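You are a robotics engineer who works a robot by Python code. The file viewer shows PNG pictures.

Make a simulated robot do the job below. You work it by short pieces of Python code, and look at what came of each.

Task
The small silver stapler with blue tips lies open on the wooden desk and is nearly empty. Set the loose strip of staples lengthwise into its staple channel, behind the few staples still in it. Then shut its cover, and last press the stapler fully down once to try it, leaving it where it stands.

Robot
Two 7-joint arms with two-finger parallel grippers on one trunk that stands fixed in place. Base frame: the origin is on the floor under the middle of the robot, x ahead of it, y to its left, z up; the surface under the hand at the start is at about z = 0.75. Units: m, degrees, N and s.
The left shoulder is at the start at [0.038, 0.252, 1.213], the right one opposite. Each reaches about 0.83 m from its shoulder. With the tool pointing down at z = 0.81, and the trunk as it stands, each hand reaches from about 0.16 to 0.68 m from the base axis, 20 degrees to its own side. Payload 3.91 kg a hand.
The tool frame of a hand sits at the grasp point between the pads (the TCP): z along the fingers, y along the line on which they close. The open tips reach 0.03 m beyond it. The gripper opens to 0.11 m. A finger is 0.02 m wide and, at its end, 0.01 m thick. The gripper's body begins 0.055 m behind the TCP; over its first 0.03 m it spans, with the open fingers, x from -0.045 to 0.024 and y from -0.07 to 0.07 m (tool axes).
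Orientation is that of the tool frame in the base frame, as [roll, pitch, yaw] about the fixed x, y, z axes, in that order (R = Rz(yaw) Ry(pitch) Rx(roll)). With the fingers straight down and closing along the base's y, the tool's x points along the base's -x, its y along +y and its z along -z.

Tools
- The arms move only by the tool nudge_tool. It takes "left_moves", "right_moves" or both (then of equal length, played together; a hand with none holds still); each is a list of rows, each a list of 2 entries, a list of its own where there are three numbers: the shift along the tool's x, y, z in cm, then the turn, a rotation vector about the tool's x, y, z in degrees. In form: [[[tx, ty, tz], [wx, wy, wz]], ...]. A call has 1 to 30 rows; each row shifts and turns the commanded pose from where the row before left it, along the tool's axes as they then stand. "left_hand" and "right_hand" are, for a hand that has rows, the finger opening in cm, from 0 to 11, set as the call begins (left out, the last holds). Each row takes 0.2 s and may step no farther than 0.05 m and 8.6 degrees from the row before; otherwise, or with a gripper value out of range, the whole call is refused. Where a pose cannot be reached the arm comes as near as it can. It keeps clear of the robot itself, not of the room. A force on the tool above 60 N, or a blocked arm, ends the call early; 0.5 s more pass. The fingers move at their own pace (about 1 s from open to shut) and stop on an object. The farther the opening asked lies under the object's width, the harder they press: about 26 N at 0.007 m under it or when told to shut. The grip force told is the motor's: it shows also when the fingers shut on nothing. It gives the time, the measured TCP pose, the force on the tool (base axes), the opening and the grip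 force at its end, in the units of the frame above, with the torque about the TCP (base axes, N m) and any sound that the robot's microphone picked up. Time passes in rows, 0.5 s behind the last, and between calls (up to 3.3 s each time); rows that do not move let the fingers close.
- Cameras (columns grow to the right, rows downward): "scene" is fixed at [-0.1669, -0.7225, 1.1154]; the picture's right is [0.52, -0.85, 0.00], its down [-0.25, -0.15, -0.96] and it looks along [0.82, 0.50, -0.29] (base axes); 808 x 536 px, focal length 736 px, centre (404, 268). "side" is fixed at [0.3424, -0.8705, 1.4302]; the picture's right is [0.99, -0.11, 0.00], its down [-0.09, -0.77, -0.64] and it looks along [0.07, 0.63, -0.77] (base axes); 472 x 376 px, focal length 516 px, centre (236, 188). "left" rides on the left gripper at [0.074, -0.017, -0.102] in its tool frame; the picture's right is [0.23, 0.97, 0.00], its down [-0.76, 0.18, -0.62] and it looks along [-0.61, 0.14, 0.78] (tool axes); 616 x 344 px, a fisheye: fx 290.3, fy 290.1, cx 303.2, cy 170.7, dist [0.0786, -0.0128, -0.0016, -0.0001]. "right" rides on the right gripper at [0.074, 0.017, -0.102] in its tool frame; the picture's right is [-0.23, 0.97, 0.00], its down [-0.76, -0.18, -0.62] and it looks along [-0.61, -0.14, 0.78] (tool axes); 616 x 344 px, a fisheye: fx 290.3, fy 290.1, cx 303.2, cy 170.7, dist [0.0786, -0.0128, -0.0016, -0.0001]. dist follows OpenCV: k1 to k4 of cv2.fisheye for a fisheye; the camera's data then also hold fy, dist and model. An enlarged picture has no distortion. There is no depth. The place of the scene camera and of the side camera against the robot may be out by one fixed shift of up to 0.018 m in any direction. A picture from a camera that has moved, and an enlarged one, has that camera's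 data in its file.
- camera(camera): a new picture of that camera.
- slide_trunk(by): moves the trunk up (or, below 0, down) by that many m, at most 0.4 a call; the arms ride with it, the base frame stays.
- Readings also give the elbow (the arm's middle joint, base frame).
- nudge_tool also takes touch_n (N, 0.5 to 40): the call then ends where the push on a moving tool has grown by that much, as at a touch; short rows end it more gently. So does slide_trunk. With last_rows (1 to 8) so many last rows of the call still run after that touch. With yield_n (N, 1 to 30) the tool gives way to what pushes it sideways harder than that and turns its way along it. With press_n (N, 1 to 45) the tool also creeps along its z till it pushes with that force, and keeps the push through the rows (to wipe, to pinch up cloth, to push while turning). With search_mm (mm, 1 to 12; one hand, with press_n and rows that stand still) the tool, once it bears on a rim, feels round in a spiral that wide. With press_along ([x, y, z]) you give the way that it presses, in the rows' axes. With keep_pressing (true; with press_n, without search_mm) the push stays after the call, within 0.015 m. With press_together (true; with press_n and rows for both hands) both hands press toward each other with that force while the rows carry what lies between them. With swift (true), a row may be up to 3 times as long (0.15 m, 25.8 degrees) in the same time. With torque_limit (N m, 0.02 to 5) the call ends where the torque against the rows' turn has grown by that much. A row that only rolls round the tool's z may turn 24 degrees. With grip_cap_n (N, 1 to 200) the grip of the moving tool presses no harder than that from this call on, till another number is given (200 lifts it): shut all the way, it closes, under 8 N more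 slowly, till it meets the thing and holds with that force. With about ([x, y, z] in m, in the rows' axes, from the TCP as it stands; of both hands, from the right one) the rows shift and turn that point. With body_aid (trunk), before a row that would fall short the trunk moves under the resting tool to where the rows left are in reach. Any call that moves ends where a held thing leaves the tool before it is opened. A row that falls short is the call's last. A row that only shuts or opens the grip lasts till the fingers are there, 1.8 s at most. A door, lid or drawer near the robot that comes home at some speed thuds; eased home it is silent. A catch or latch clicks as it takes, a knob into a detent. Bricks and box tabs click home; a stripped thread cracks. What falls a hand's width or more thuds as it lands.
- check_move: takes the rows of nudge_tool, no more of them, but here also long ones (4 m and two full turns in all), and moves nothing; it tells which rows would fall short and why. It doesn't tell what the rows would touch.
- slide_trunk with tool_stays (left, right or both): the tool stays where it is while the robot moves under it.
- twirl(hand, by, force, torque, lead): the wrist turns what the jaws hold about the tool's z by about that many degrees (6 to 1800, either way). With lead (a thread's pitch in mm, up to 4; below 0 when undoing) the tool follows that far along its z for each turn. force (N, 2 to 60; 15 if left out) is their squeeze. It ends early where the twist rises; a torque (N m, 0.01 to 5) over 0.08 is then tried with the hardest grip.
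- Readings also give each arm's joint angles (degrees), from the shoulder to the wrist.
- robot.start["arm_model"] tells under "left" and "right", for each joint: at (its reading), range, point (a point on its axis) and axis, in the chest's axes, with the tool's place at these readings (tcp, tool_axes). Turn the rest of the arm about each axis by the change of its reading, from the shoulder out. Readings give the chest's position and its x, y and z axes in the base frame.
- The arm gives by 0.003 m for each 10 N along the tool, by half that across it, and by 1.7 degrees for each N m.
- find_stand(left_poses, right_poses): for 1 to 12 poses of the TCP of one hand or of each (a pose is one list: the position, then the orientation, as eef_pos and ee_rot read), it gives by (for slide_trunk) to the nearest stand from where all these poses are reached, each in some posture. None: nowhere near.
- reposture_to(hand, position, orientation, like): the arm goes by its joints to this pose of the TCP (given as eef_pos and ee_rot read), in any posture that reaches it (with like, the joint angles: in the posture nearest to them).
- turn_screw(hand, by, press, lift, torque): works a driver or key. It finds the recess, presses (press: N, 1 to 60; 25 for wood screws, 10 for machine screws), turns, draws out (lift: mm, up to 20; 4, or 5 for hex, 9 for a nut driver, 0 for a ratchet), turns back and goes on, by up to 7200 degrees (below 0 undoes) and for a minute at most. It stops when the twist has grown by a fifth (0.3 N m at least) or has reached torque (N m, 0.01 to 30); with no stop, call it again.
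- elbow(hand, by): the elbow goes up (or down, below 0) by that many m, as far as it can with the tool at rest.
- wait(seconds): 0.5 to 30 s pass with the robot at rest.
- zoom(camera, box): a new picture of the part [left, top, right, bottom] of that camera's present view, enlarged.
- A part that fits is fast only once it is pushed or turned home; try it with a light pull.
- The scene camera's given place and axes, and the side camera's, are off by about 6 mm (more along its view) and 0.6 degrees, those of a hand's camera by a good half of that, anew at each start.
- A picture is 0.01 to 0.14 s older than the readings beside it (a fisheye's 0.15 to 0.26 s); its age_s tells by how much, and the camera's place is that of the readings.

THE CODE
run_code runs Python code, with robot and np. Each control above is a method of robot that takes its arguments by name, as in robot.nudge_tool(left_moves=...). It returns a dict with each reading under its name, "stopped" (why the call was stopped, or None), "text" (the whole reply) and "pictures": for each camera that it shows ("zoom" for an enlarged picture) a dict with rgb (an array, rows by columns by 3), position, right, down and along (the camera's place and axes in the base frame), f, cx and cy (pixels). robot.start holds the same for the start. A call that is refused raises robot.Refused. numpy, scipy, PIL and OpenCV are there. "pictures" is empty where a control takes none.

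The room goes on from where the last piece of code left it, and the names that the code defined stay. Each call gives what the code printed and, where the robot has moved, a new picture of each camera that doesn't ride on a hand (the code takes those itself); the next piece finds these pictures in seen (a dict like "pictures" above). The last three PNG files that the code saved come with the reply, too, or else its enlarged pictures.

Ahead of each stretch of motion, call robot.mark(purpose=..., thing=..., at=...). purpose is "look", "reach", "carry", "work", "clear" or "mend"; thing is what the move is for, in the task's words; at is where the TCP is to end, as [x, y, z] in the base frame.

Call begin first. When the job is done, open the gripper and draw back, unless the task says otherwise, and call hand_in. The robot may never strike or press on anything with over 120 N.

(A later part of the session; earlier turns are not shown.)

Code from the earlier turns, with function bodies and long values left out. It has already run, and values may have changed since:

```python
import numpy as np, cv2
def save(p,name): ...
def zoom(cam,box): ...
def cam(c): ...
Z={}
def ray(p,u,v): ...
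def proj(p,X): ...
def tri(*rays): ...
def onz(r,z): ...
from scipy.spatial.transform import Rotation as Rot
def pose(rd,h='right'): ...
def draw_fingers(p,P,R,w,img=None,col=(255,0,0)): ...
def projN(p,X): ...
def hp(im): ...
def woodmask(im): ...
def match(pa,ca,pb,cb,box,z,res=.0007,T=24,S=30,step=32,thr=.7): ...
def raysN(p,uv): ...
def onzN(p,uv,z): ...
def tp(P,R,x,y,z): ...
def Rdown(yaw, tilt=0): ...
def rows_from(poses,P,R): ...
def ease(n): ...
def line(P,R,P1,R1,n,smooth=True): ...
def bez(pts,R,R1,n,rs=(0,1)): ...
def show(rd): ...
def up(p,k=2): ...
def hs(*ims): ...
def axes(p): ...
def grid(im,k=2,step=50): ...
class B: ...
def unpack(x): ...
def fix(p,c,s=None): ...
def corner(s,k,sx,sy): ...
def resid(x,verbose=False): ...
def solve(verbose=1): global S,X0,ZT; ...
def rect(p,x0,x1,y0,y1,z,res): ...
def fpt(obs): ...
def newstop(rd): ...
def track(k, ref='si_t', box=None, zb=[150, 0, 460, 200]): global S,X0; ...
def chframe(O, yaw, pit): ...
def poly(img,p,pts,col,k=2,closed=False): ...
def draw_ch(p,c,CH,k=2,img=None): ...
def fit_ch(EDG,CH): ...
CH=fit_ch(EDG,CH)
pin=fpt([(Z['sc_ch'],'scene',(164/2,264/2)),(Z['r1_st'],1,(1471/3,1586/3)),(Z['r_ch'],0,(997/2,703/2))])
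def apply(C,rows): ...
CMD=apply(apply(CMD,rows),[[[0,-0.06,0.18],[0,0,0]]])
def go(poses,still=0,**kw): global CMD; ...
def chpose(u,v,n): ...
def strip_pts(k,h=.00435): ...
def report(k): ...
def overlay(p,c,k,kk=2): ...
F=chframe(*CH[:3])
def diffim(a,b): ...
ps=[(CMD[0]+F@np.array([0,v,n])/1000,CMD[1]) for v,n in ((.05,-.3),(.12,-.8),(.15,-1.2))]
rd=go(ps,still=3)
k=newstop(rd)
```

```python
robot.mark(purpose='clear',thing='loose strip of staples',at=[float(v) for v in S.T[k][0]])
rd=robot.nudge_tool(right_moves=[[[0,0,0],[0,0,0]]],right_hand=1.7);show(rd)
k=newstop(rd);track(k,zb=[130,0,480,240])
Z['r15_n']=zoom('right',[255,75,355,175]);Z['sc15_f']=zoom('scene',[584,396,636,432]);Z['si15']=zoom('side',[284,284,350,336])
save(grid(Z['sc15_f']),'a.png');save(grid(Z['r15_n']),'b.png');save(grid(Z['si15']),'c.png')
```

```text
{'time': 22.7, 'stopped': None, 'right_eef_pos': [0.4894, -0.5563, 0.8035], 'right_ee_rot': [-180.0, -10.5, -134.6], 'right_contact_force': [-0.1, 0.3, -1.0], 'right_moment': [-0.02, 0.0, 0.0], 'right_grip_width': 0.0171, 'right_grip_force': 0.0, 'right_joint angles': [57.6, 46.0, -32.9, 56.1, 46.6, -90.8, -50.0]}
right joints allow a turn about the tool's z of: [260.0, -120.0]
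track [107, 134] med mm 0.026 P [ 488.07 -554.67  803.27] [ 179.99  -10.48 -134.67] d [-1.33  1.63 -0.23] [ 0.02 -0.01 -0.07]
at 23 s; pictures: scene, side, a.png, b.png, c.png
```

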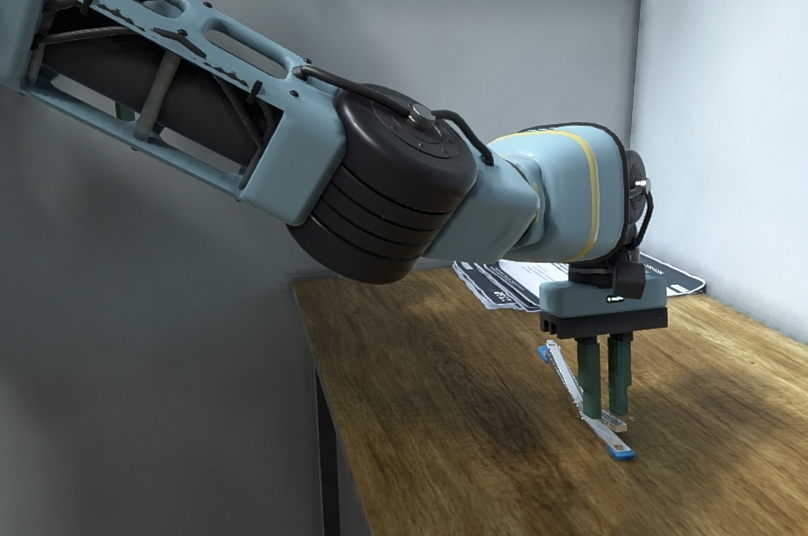

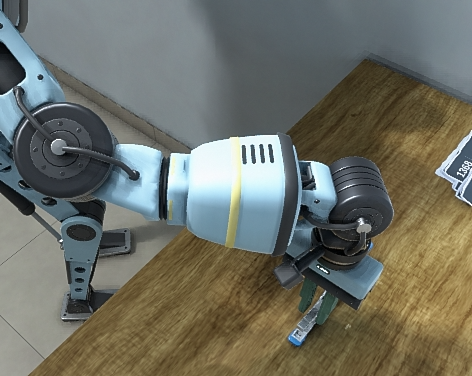

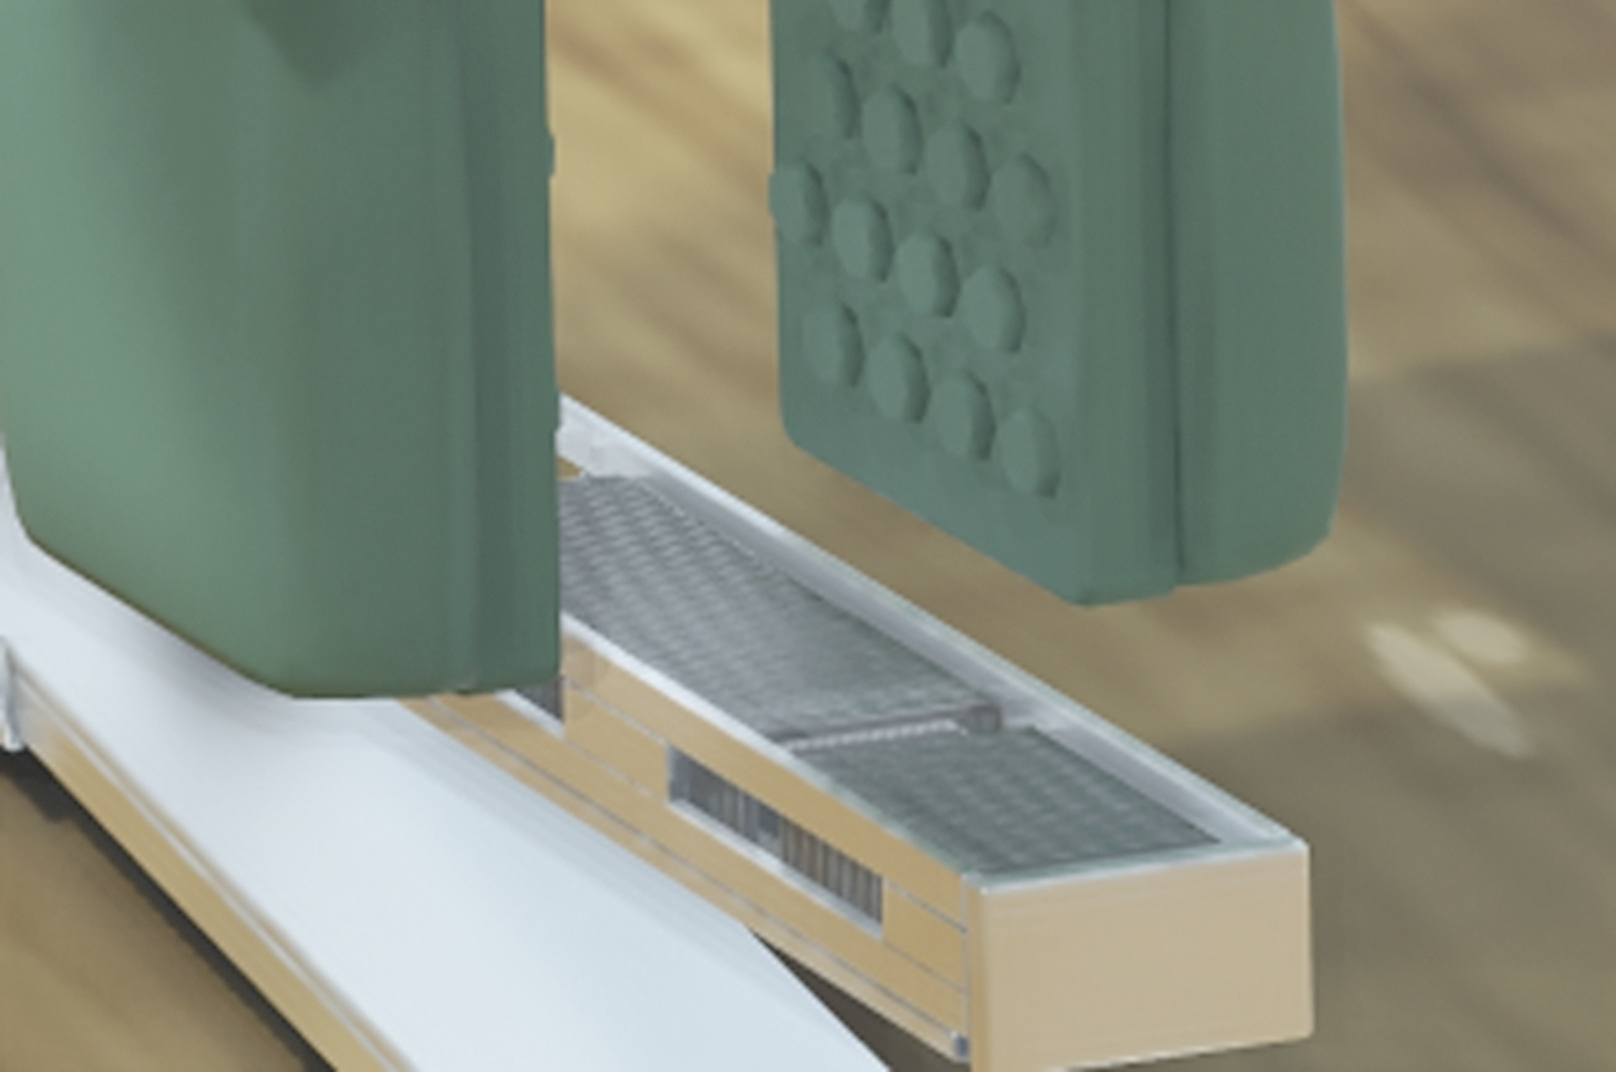

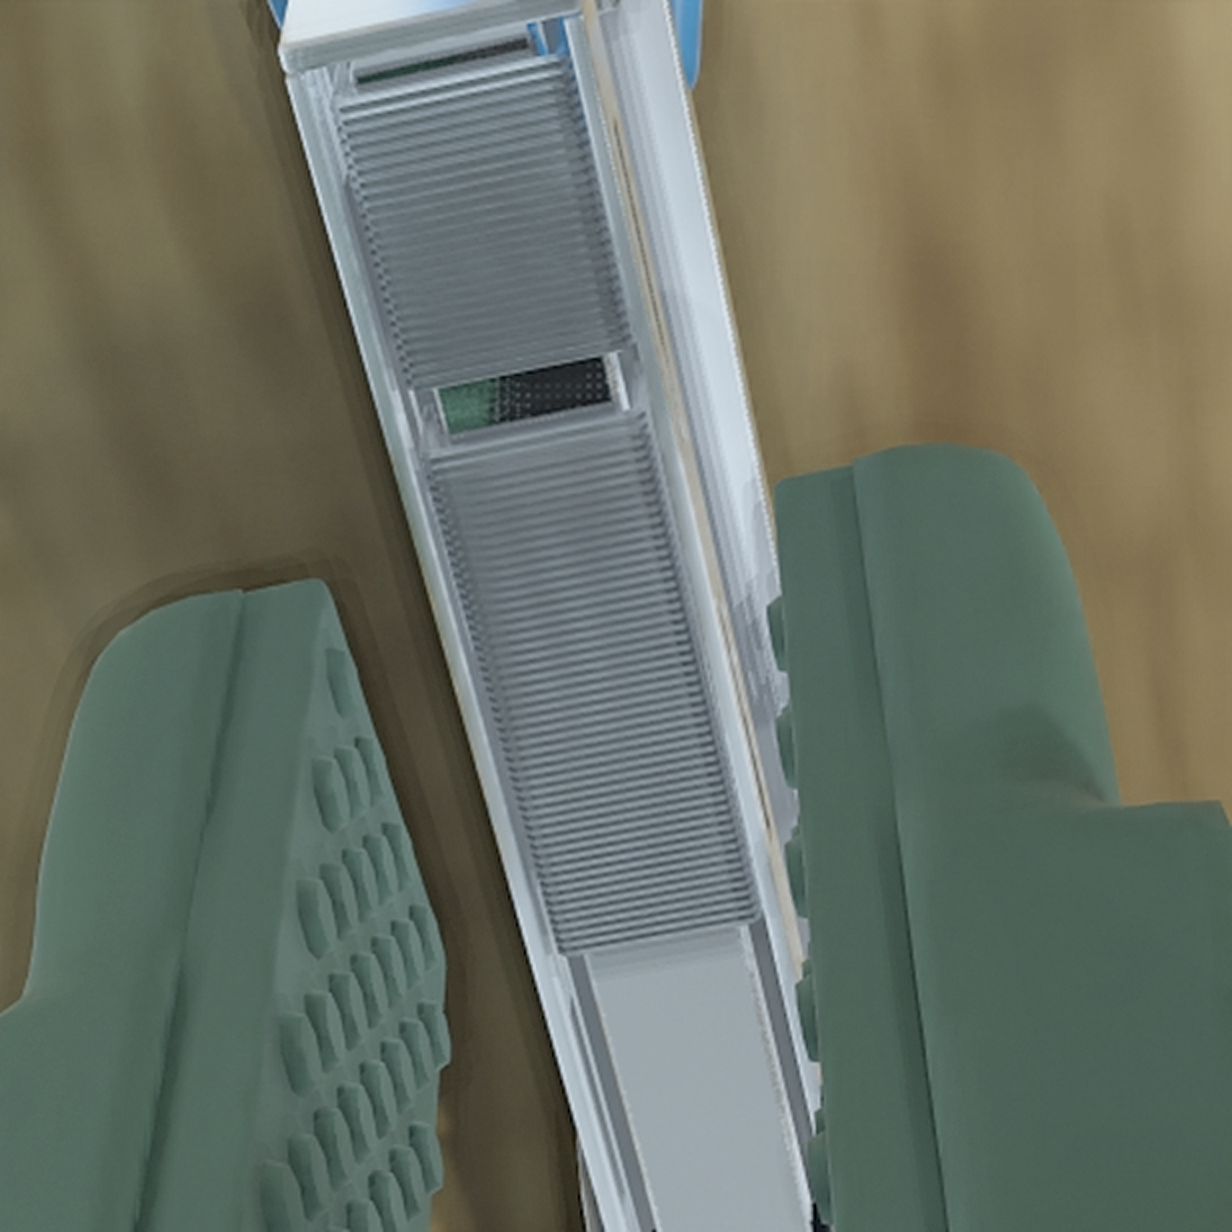

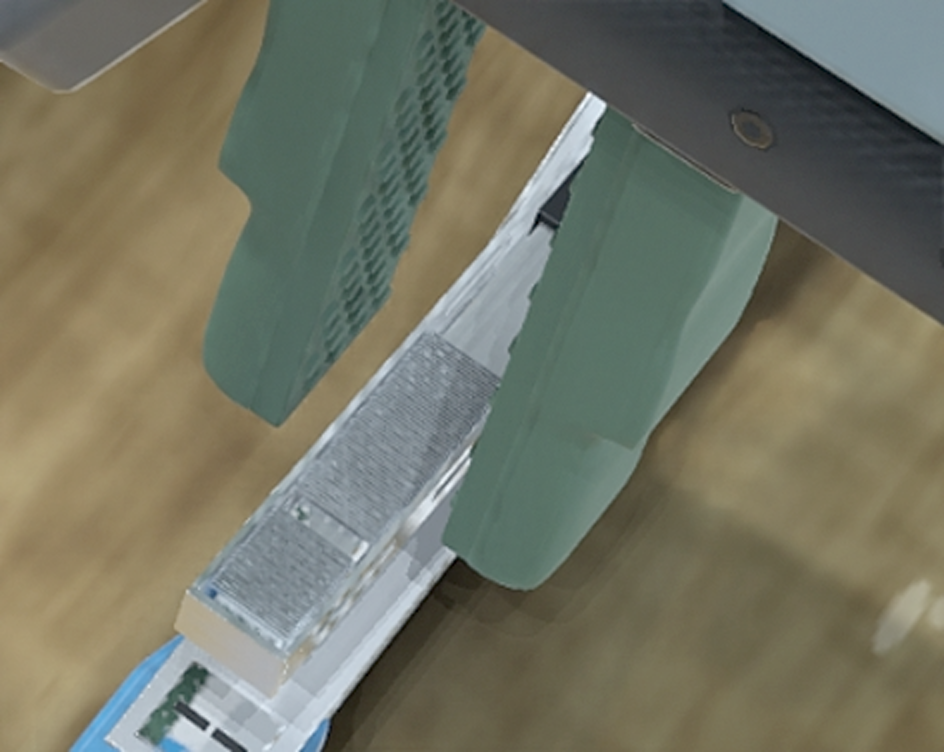

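```python
H0=pin[0]-F[:,1]*(F[:,1]@(pin[0]-CH[0]));print('H0',H0)
def sframe(yaw):
    a=np.radians(yaw);return np.column_stack([[np.cos(a),np.sin(a),0],[-np.sin(a),np.cos(a),0],[0,0,1]])
G0=sframe(CH[1])
def fg(p):
    f=cv2.GaussianBlur(p['rgb'],(0,0),.8).astype(float)
    blue=(f[...,2]>f[...,0]*1.35)&(f[...,2]>50)
    metal=(f[...,2]>f[...,0]*.85)
    return blue,metal
hs_=np.arange(.055,.110,.0004);vs=np.arange(-.013,.0131,.0005);zs=np.arange(.0,.05,.0004)
Hh,Vv,Zz=np.meshgrid(hs_,vs,zs,indexing='ij')
W=H0+np.stack([Hh,Vv,Zz],-1)@G0.T
occ=np.ones(Hh.shape,bool)
for p,c in ((Z['sc_tip'],'scene'),(Z['si_tip'],'side'),(Z['r_tip'],0)):
    b,m=fg(p);m=cv2.morphologyEx((b|m).astype(np.uint8),cv2.MORPH_CLOSE,np.ones((25,25),np.uint8))>0
    uv=projN(fix(p,c),W).astype(int);ok=(uv[...,0]>=0)&(uv[...,0]<m.shape[1])&(uv[...,1]>=0)&(uv[...,1]<m.shape[0])
    ins=np.ones(Hh.shape,bool);ins[ok]=m[uv[...,1][ok],uv[...,0][ok]];occ&=ins
occ&=occ[:,::-1]
im=np.zeros((len(zs),len(hs_),3),np.uint8)
im[...,2]=(occ[:,abs(vs)>.0085].any(1).T[::-1])*255;im[...,1]=np.clip(occ.sum(1).T[::-1]*5,0,255)
im=cv2.resize(im,None,fx=8,fy=8,interpolation=cv2.INTER_NEAREST)
for h in range(60,110,5):
    x=int((h-55)/.4*8);cv2.line(im,(x,0),(x,im.shape[0]),(120,60,60));cv2.putText(im,str(h),(x,15),0,.5,(255,255,255))
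for z in range(5,50,5):
    y=int(im.shape[0]-z/.4*8);cv2.line(im,(0,y),(im.shape[1],y),(120,60,60));cv2.putText(im,str(z),(0,y),0,.5,(255,255,255))
save(im,'a.png');print('half width',vs[occ.any((0,2))].max())
def sp(obs): X,e=fpt(obs);return (1000*G0.T@(X-H0)).round(1),[float(v) for v in e]
print('plate corner',sp([(Z['sc_tip'],'scene',(267,262)),(Z['r_tip'],0,(1619-1280,285))]))
print('tab',sp([(Z['sc_tip'],'scene',(323,119)),(Z['r_tip'],0,(1600-1280,347)),(Z['si_tip'],'side',(1038-808,82))]))
print('base plate corner',sp([(Z['sc_base'],'scene',(341,323)),(Z['si_base'],'side',(959-808,213))]))
print('anvil slot',sp([(Z['sc_base'],'scene',(389,243)),(Z['si_base'],'side',(1038-808,205))]))
```

```text
H0 [ 0.521  -0.5223  0.7622]
half width 0.00950000000000002
plate corner (array([84.4,  6.7, 22.1]), [0.07, 0.07])
tab (array([82.1,  3.1, 35.7]), [0.22, 0.4, 0.32])
base plate corner (array([-88.7,   7.5,  -6.1]), [0.0, 0.0])
anvil slot (array([-82. ,   0.1,  -4.9]), [0.04, 0.04])
at 23 s; pictures: a.png
```

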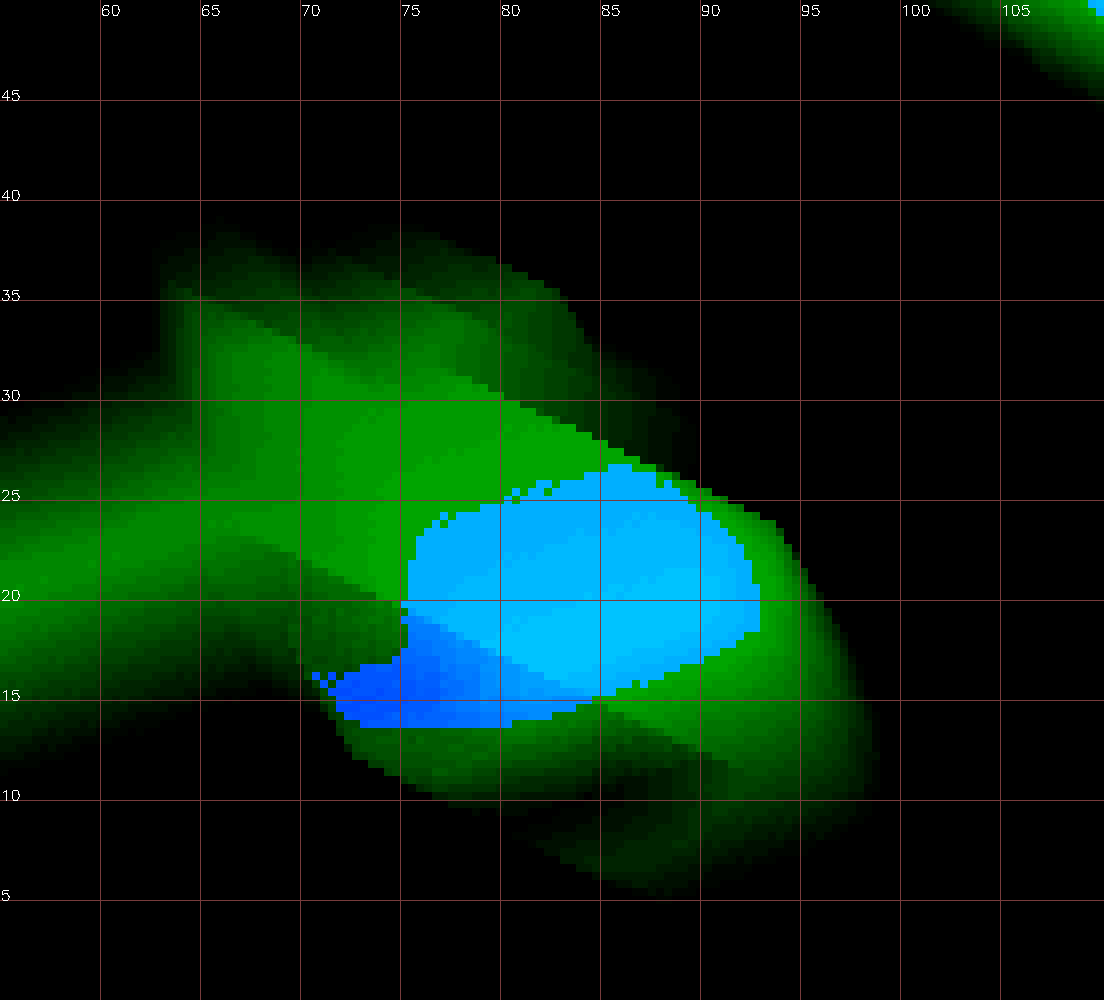

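```python
SYW=44.45;G=sframe(SYW);H=H0+G0[:,1]*.0002
def rot2(p,deg):
    a=np.radians(deg);return np.array([p[0]*np.cos(a)-p[1]*np.sin(a),p[0]*np.sin(a)+p[1]*np.cos(a)])
def w3(p,v=0): return H+G@np.array([p[0],v,p[1]])
CC=np.array([.0947,.020]);DEP=.007
def Rtool(tilt,lean):
    return Rdown(SYW,tilt)@Rot.from_rotvec([np.radians(lean),0,0]).as_matrix()
def sm(x): x=np.clip(x,0,1);return x*x*(3-2*x)
TILT0,LEAN0=20,18
def cover_pose(th,gap=0):
    tilt=TILT0*(1-sm((th-15)/100));lean=LEAN0*(1-sm(th/60));R=Rtool(tilt,lean)
    C=rot2(CC,th);fa=min(18+th,1e9);ang=max(90-tilt,fa)    # the edge lies DEP back along the finger, later along the cap's top
    E=C-DEP*np.array([np.cos(np.radians(ang)),np.sin(np.radians(ang))])
    E=E+gap*np.array([np.sin(np.radians(ang)),-np.cos(np.radians(ang))])
    return w3(E)-R@np.array([.0098,0,.03]),R
print(Rtool(20,18)[:,2],G[:,1])
OFF=S.T[-1][0]-CMD[0];print('OFF',OFF)
Ps,Rs=cover_pose(0,.006);print(Ps)
ps=[(CMD[0]+[0,0,.03],CMD[1]),(Ps-OFF+[0,0,.04],Rs),(Ps-OFF,Rs)]+[(cover_pose(t)[0]-OFF,cover_pose(t)[1]) for t in range(0,170,10)]
print(robot.check_move(right_moves=rows_from(ps,*CMD))['text'])
```

```text
[-0.0158 -0.4484 -0.8937] [-0.7003  0.7139  0.    ]
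OFF [-0.0024  0.0007  0.0006]
[ 0.5978 -0.4337  0.7971]
every row is in reach
at 23 s; pictures: scene, side
```

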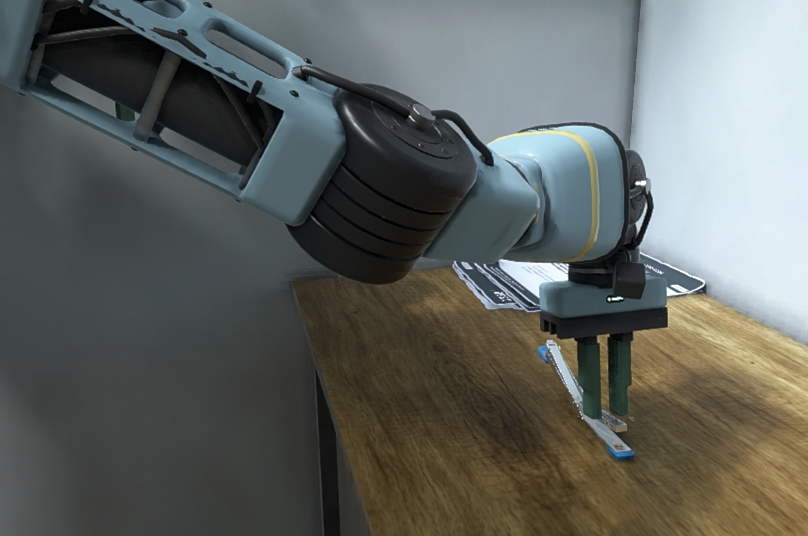

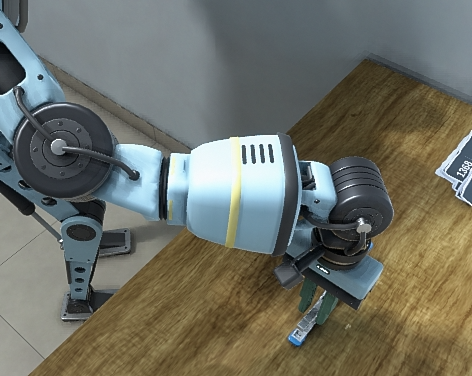

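```python
Pl=CMD[0]+F[:,2]*.028+G[:,0]*.004
Pe,Re=cover_pose(0,.007)
trav=bez([Pl,Pl+G[:,0]*.04+[0,0,.03],Pe-OFF-Re[:,2]*.085+G[:,0]*.012,Pe-OFF-Re[:,2]*.03+G[:,0]*.006,Pe-OFF],CMD[1],Re,15,(.05,.8))
# clearance in the side view between the finger block and the cover's outline
import itertools
out=np.array([[0,8],[64,36],[82,38],[85,33],[93.5,25],[95,20],[73,12],[0,-8]],np.float32)
cl=[]
for P,R in trav:
    pts=[(G.T@(P+OFF+R@np.array([x,y,z])-H))[[0,2]]*1000 for x in np.linspace(-.01,.01,5) for y in (-.01,0,.01) for z in np.linspace(0,.03,7)]
    cl.append(round(min(-cv2.pointPolygonTest(out,(float(a),float(b)),True) for a,b in pts),1))
print(cl)
assert min(cl)>4
robot.mark(purpose='clear',thing='loose strip of staples',at=[float(v) for v in Pl])
rd=go(line(*CMD,Pl,CMD[1],4))
robot.mark(purpose='reach',thing="stapler's cover",at=[float(v) for v in Pe])
rd=go(trav,still=1,right_hand=0)
k=newstop(rd);track(k,zb=[130,0,480,240],box=(.44,.70,-.62,-.33))
print('want',Pe)
Z['sc16']=zoom('scene',[500,315,660,470]);save(grid(Z['sc16']),'a.png');Z['r16']=zoom('right',[200,0,400,200]);save(grid(Z['r16']),'b.png')
Z['si16']=zoom('side',[280,215,410,352]);save(grid(Z['si16']),'c.png')
```

```text
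[43.2, 41.9, 40.9, 37.9, 31.5, 23.3, 20.3, 20.7, 22.6, 19.7, 13.9, 8.9, 7.6, 6.8, 6.6]
{'time': 24.0, 'stopped': None, 'right_eef_pos': [0.4975, -0.5497, 0.8293], 'right_ee_rot': [-180.0, -10.5, -134.6], 'right_contact_force': [-0.4, 0.4, -0.1], 'right_moment': [0.01, -0.03, -0.03], 'right_grip_width': 0.0171, 'right_grip_force': 0.1, 'right_joint angles': [59.2, 46.7, -32.6, 59.2, 46.9, -94.7, -48.7]}
right joints allow a turn about the tool's z of: [260.0, -130.0]
{'time': 27.4, 'stopped': None, 'right_eef_pos': [0.5998, -0.4346, 0.797], 'right_ee_rot': [-162.2, -20.3, -135.4], 'right_contact_force': [-0.9, 0.2, 0.9], 'right_moment': [-0.02, -0.01, 0.0], 'right_grip_width': 0.0001, 'right_grip_force': 0.1, 'right_joint angles': [71.9, 23.1, -48.4, 38.3, 24.3, -84.3, -36.8]}
right joints allow a turn about the tool's z of: [220.0, -140.0]
track [106, 130] med mm 0.017 P [ 598.25 -434.05  797.08] [-162.3   -20.08 -135.52] d [-1.55  0.55  0.08] [ 0.22 -0.09 -0.15]
want [ 0.5985 -0.4331  0.7967]
at 27 s; pictures: scene, side, a.png, b.png, c.png
```

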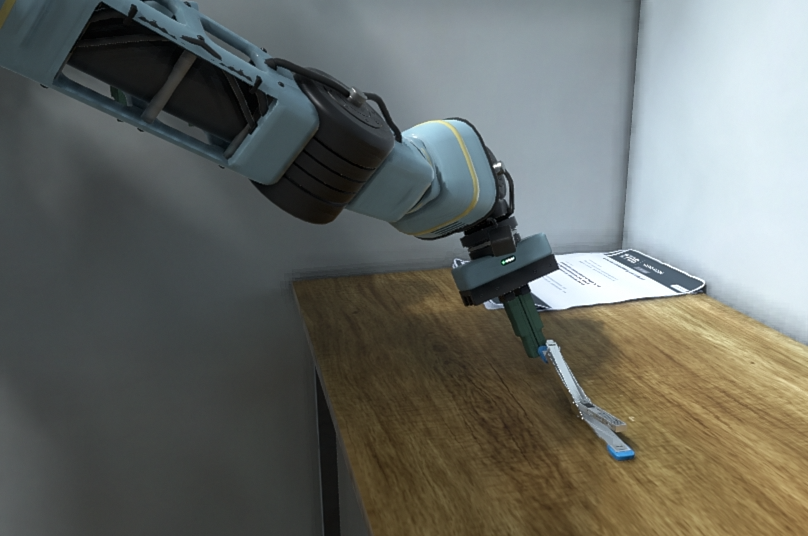

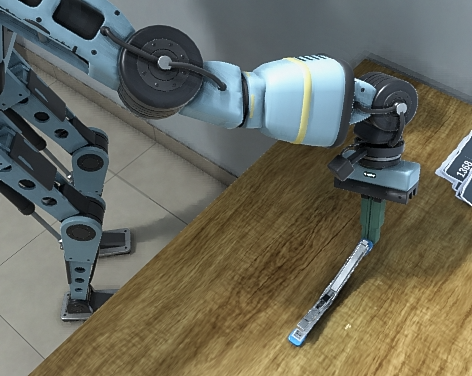

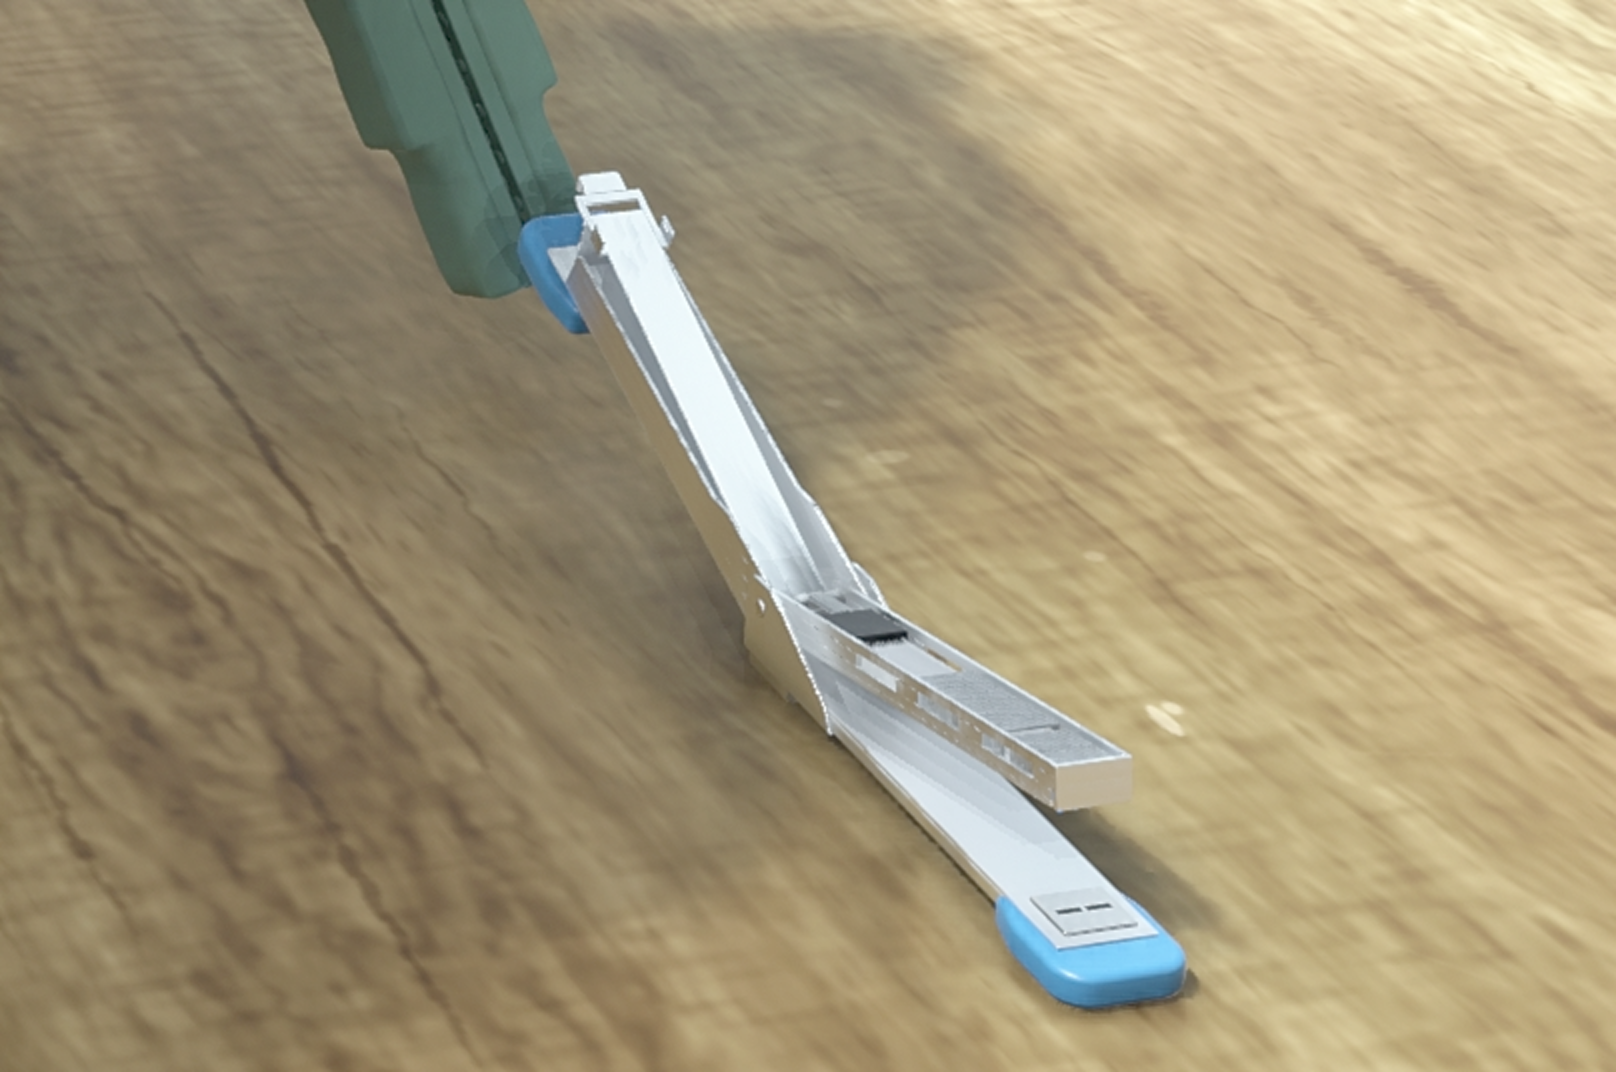

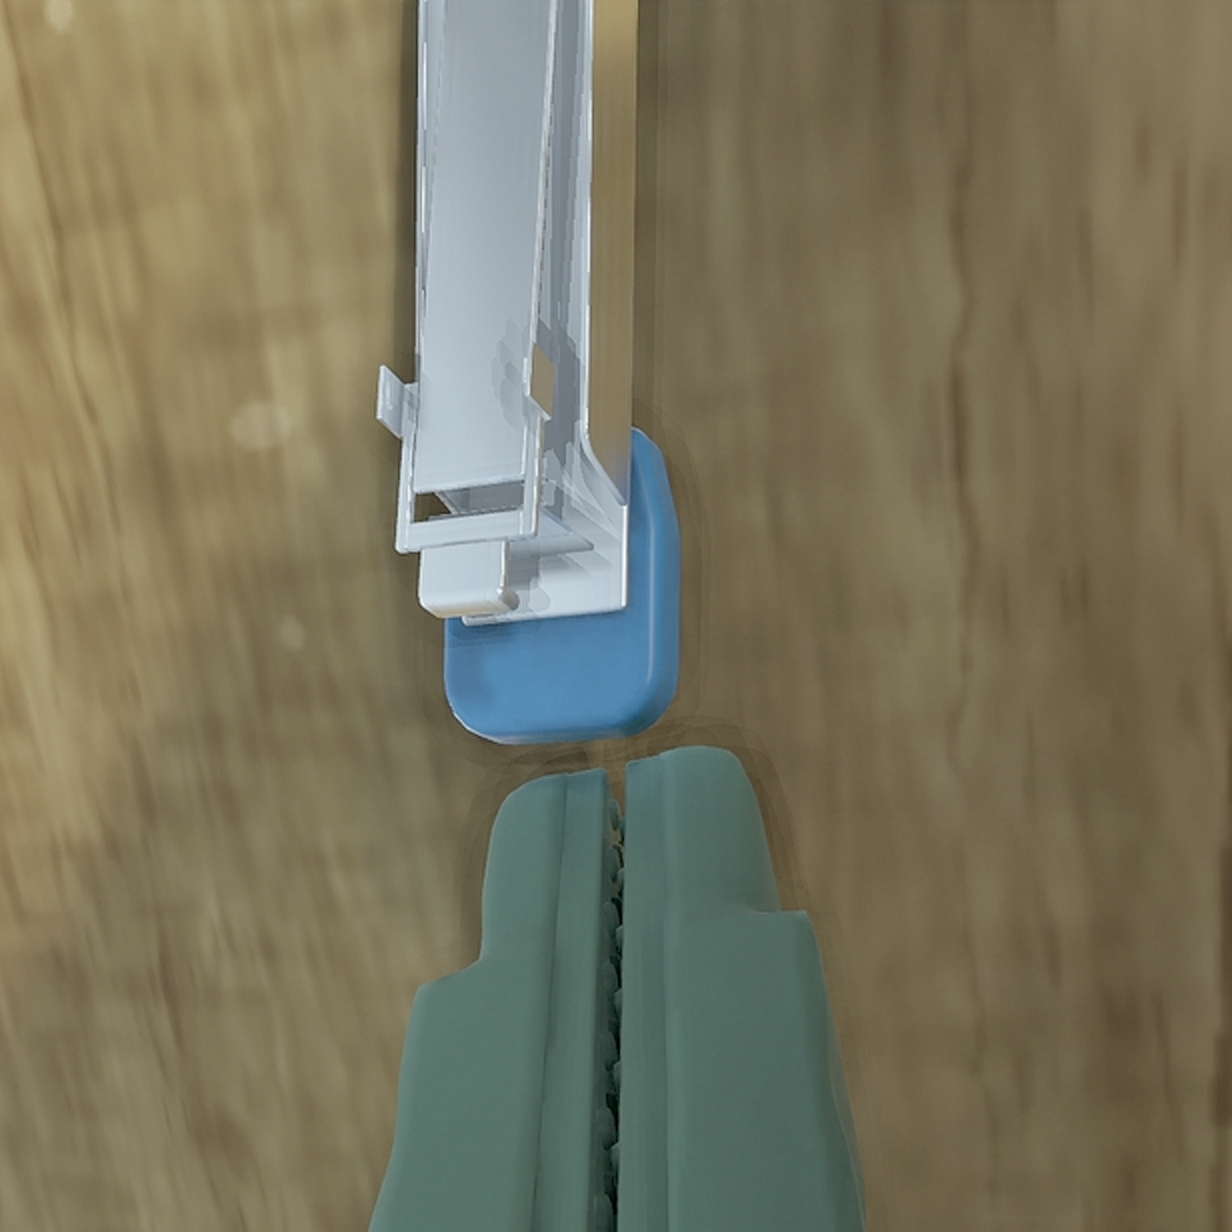

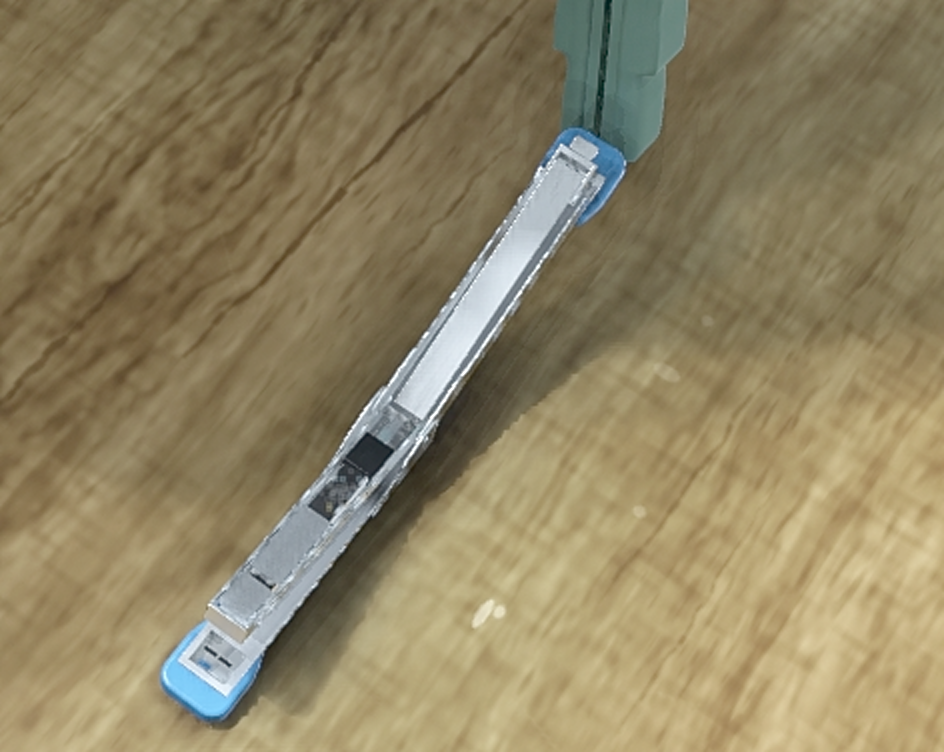

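```python
def sp(obs): X,e=fpt(obs);return (1000*G.T@(X-H)).round(1),[float(v) for v in e]
print('plate corner +v',sp([(Z['r16'],k,(626/2,610/2)),(Z['sc16'],'scene',(549/2,248/2))]))
print('frame corner +v',sp([(Z['r16'],k,(536/2,536/2)),(Z['sc16'],'scene',(576/2,197/2))]))
print('frame corner -v',sp([(Z['r16'],k,(396/2,553/2)),(Z['sc16'],'scene',(641/2,190/2))]))
print('base plate corner',sp([(Z['sc16'],'scene',(1057/2,949/2)),(Z['si16'],'side',(180/2,661/2))]))
for z in (.024,.020):
    print('cap end',z,1000*G.T@(onz(ray(fix(Z['r16'],k),560/2,742/2),H[2]+z)-H))
P,R,_=S.T[k];print('edge',1000*G.T@(P+R@np.array([.0098,0,.03])-H));OFF=P-CMD[0];print(OFF)
SLOT0=sp([(Z['sc16'],'scene',(1083/2,909/2)),(Z['si16'],'side',(218/2,656/2))]);print('anvil',SLOT0)
Z['sc16_base']=zoom('scene',[560,385,660,470])
```

```text
plate corner +v (array([84.6,  6.7, 22.6]), [0.1, 0.1])
frame corner +v (array([78.4,  5.2, 34. ]), [0.07, 0.07])
frame corner -v (array([78.5, -6.2, 34. ]), [0.07, 0.07])
base plate corner (array([-88.2,   7. ,  -6.5]), [0.17, 0.17])
cap end 0.024 [94.1943  0.4481 24.    ]
cap end 0.02 [94.7423 -1.3985 20.    ]
edge [97.971  -0.3949 11.3545]
[-0.0026 -0.0002  0.001 ]
anvil (array([-81.9,   0. ,  -5. ]), [0.03, 0.03])
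at 27 s; pictures: 139_zoom.png
```

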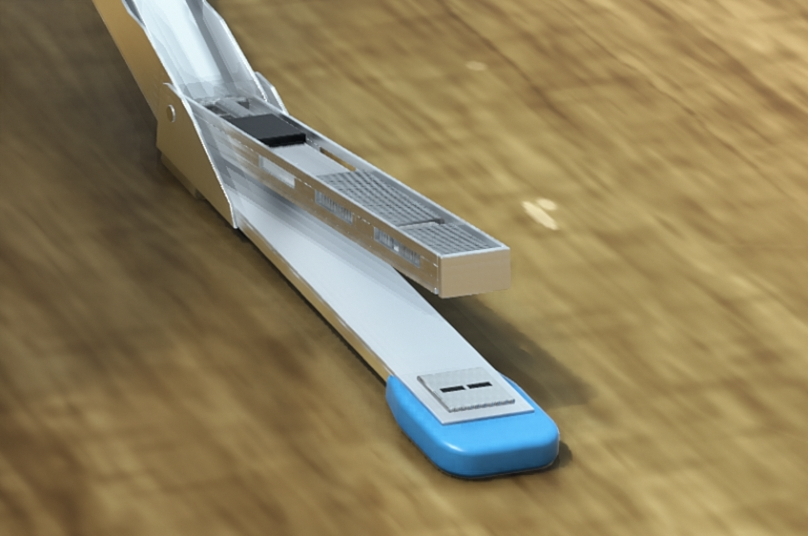

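```python
DEP=.008
def cp(th,gap=0):
    P,R=cover_pose(th,gap);return P-OFF,R
ps=[cp(0,.0052),cp(0,.0025),cp(0.3,.0005)]+[cp(t,-.0002) for t in (1.5,4,7,10.5,14.5,19,24,29,33.5,37,39.2,40)]
robot.mark(purpose='work',thing="stapler's cover",at=[float(v) for v in cover_pose(145)[0]])
rd=go(ps)
Z['sc17']=zoom('scene',[490,295,670,470]);save(grid(Z['sc17']),'a.png');Z['r17']=zoom('right',[200,0,400,200])
b2=zoom('scene',[560,385,660,470]);save(hs(diffim(Z['sc16_base'],b2),grid(Z['r17'],1)),'b.png')
```

```text
{'time': 30.6, 'stopped': None, 'right_eef_pos': [0.5762, -0.4675, 0.856], 'right_ee_rot': [-175.1, -17.2, -135.5], 'right_contact_force': [-0.1, 0.2, 0.8], 'right_moment': [-0.01, 0.0, -0.02], 'right_grip_width': 0.0001, 'right_grip_force': 0.1, 'right_joint angles': [73.7, 30.7, -41.1, 44.7, 34.2, -97.5, -44.0]}
right joints allow a turn about the tool's z of: [230.0, -130.0]
at 31 s; pictures: scene, side, a.png, b.png
```

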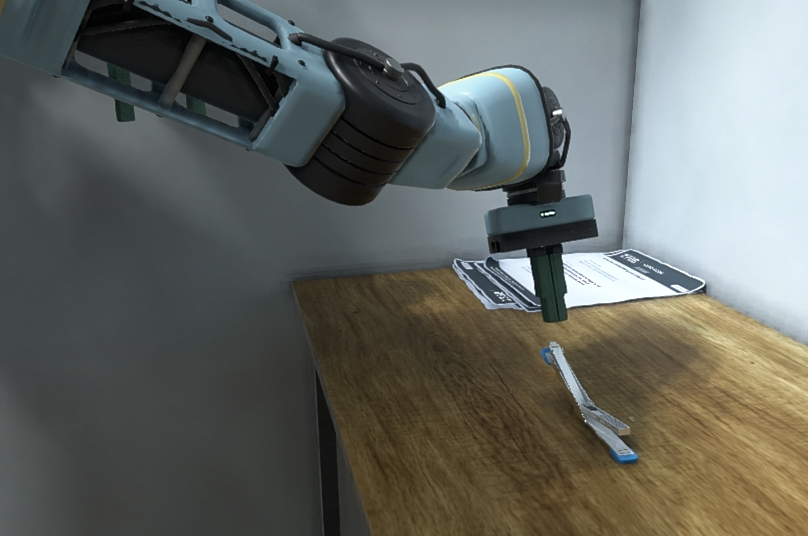

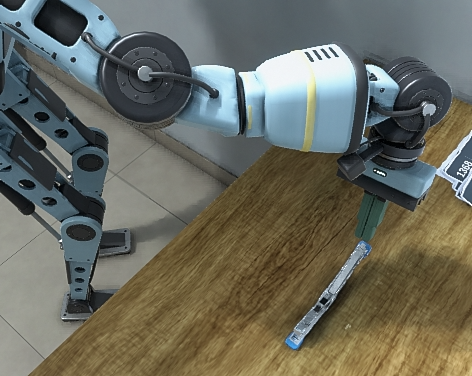

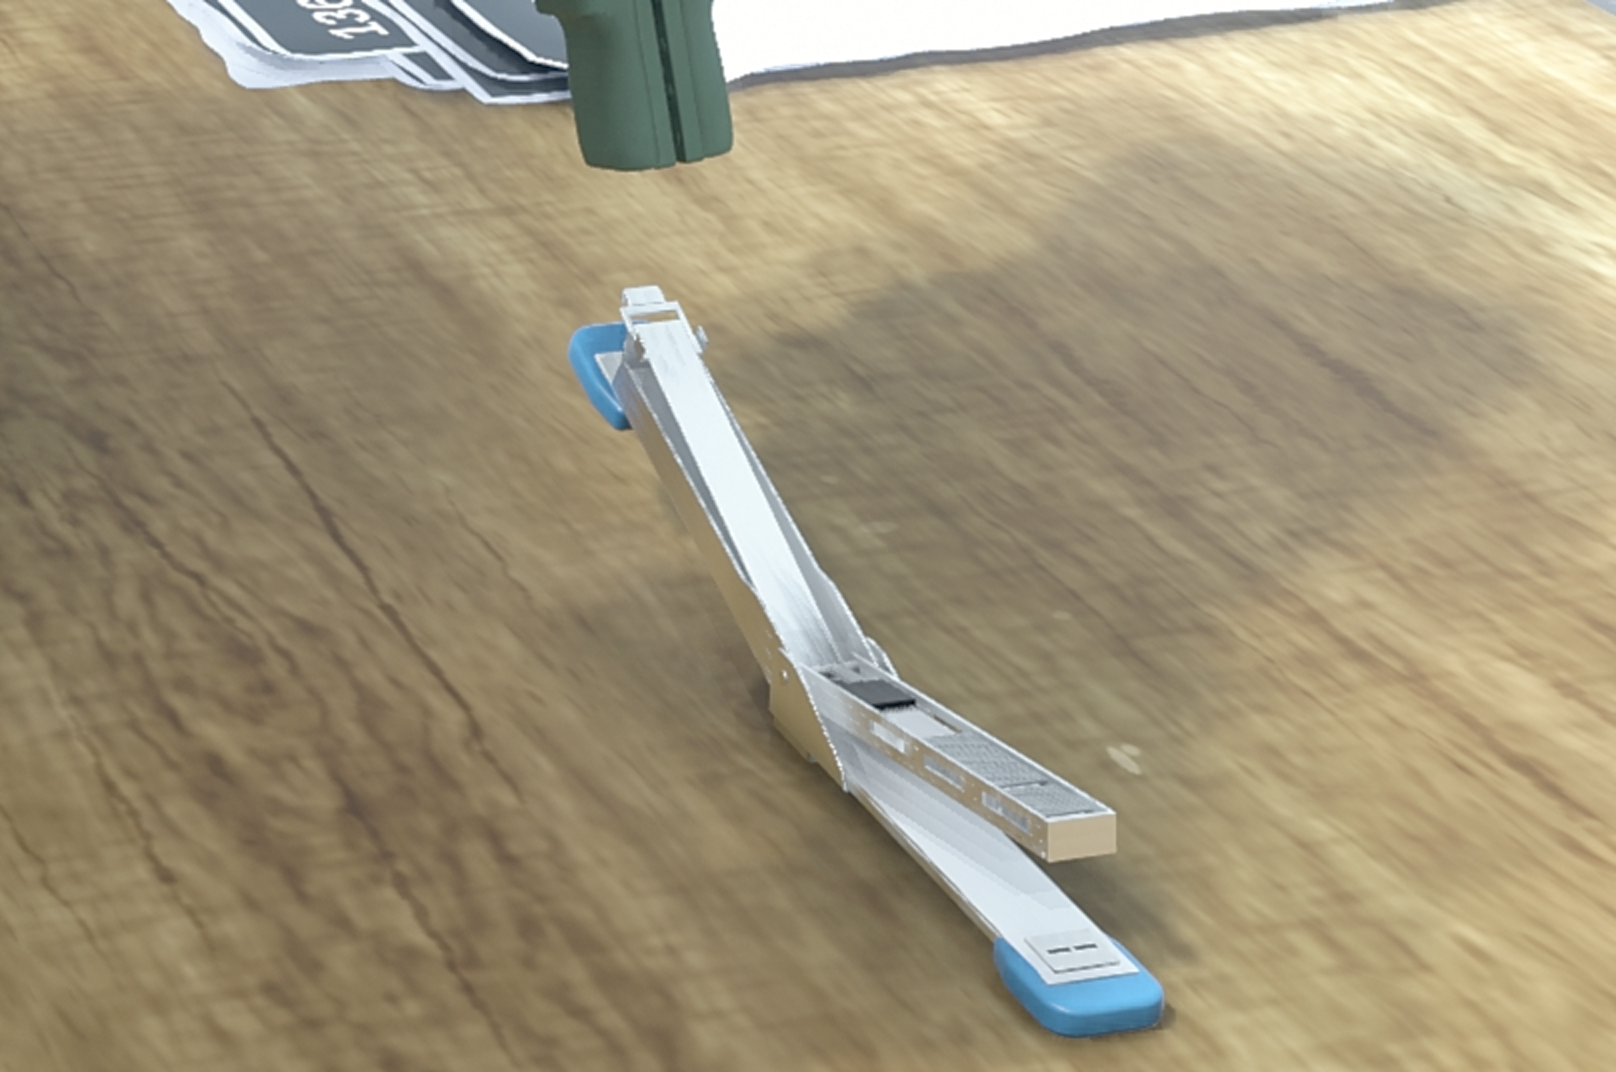

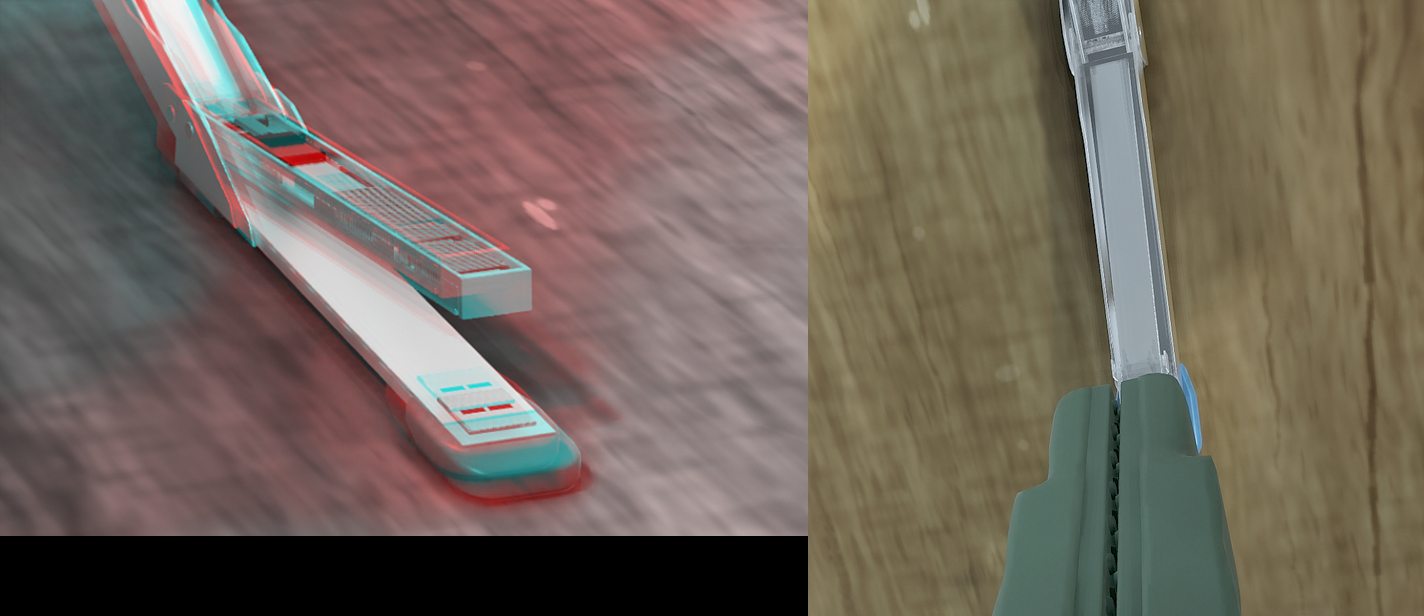

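```python
k=newstop(rd);track(k,zb=[130,0,480,240],box=(.44,.70,-.62,-.33))
Z['sc17_tip']=zoom('scene',[526,334,586,374]);Z['si17_tip']=zoom('side',[340,234,384,269]);Z['sc17_base']=zoom('scene',[594,430,654,470]);Z['si17_base']=zoom('side',[276,319,320,354])
Z['sc17_ch']=zoom('scene',[567,392,647,445]);Z['si17_ch']=zoom('side',[280,285,350,341])
save(hs(Z['sc17_tip'],Z['si17_tip']),'a.png');save(hs(Z['sc17_base'],Z['si17_base']),'b.png');save(hs(Z['sc17_ch'],Z['si17_ch']),'c.png')
```

```text
track [189, 208] med mm 0.017 P [ 573.36 -467.07  855.17] [-175.24  -17.13 -135.42] d [-2.84  0.43 -0.83] [0.15 0.04 0.04]
at 31 s; pictures: a.png, b.png, c.png
```

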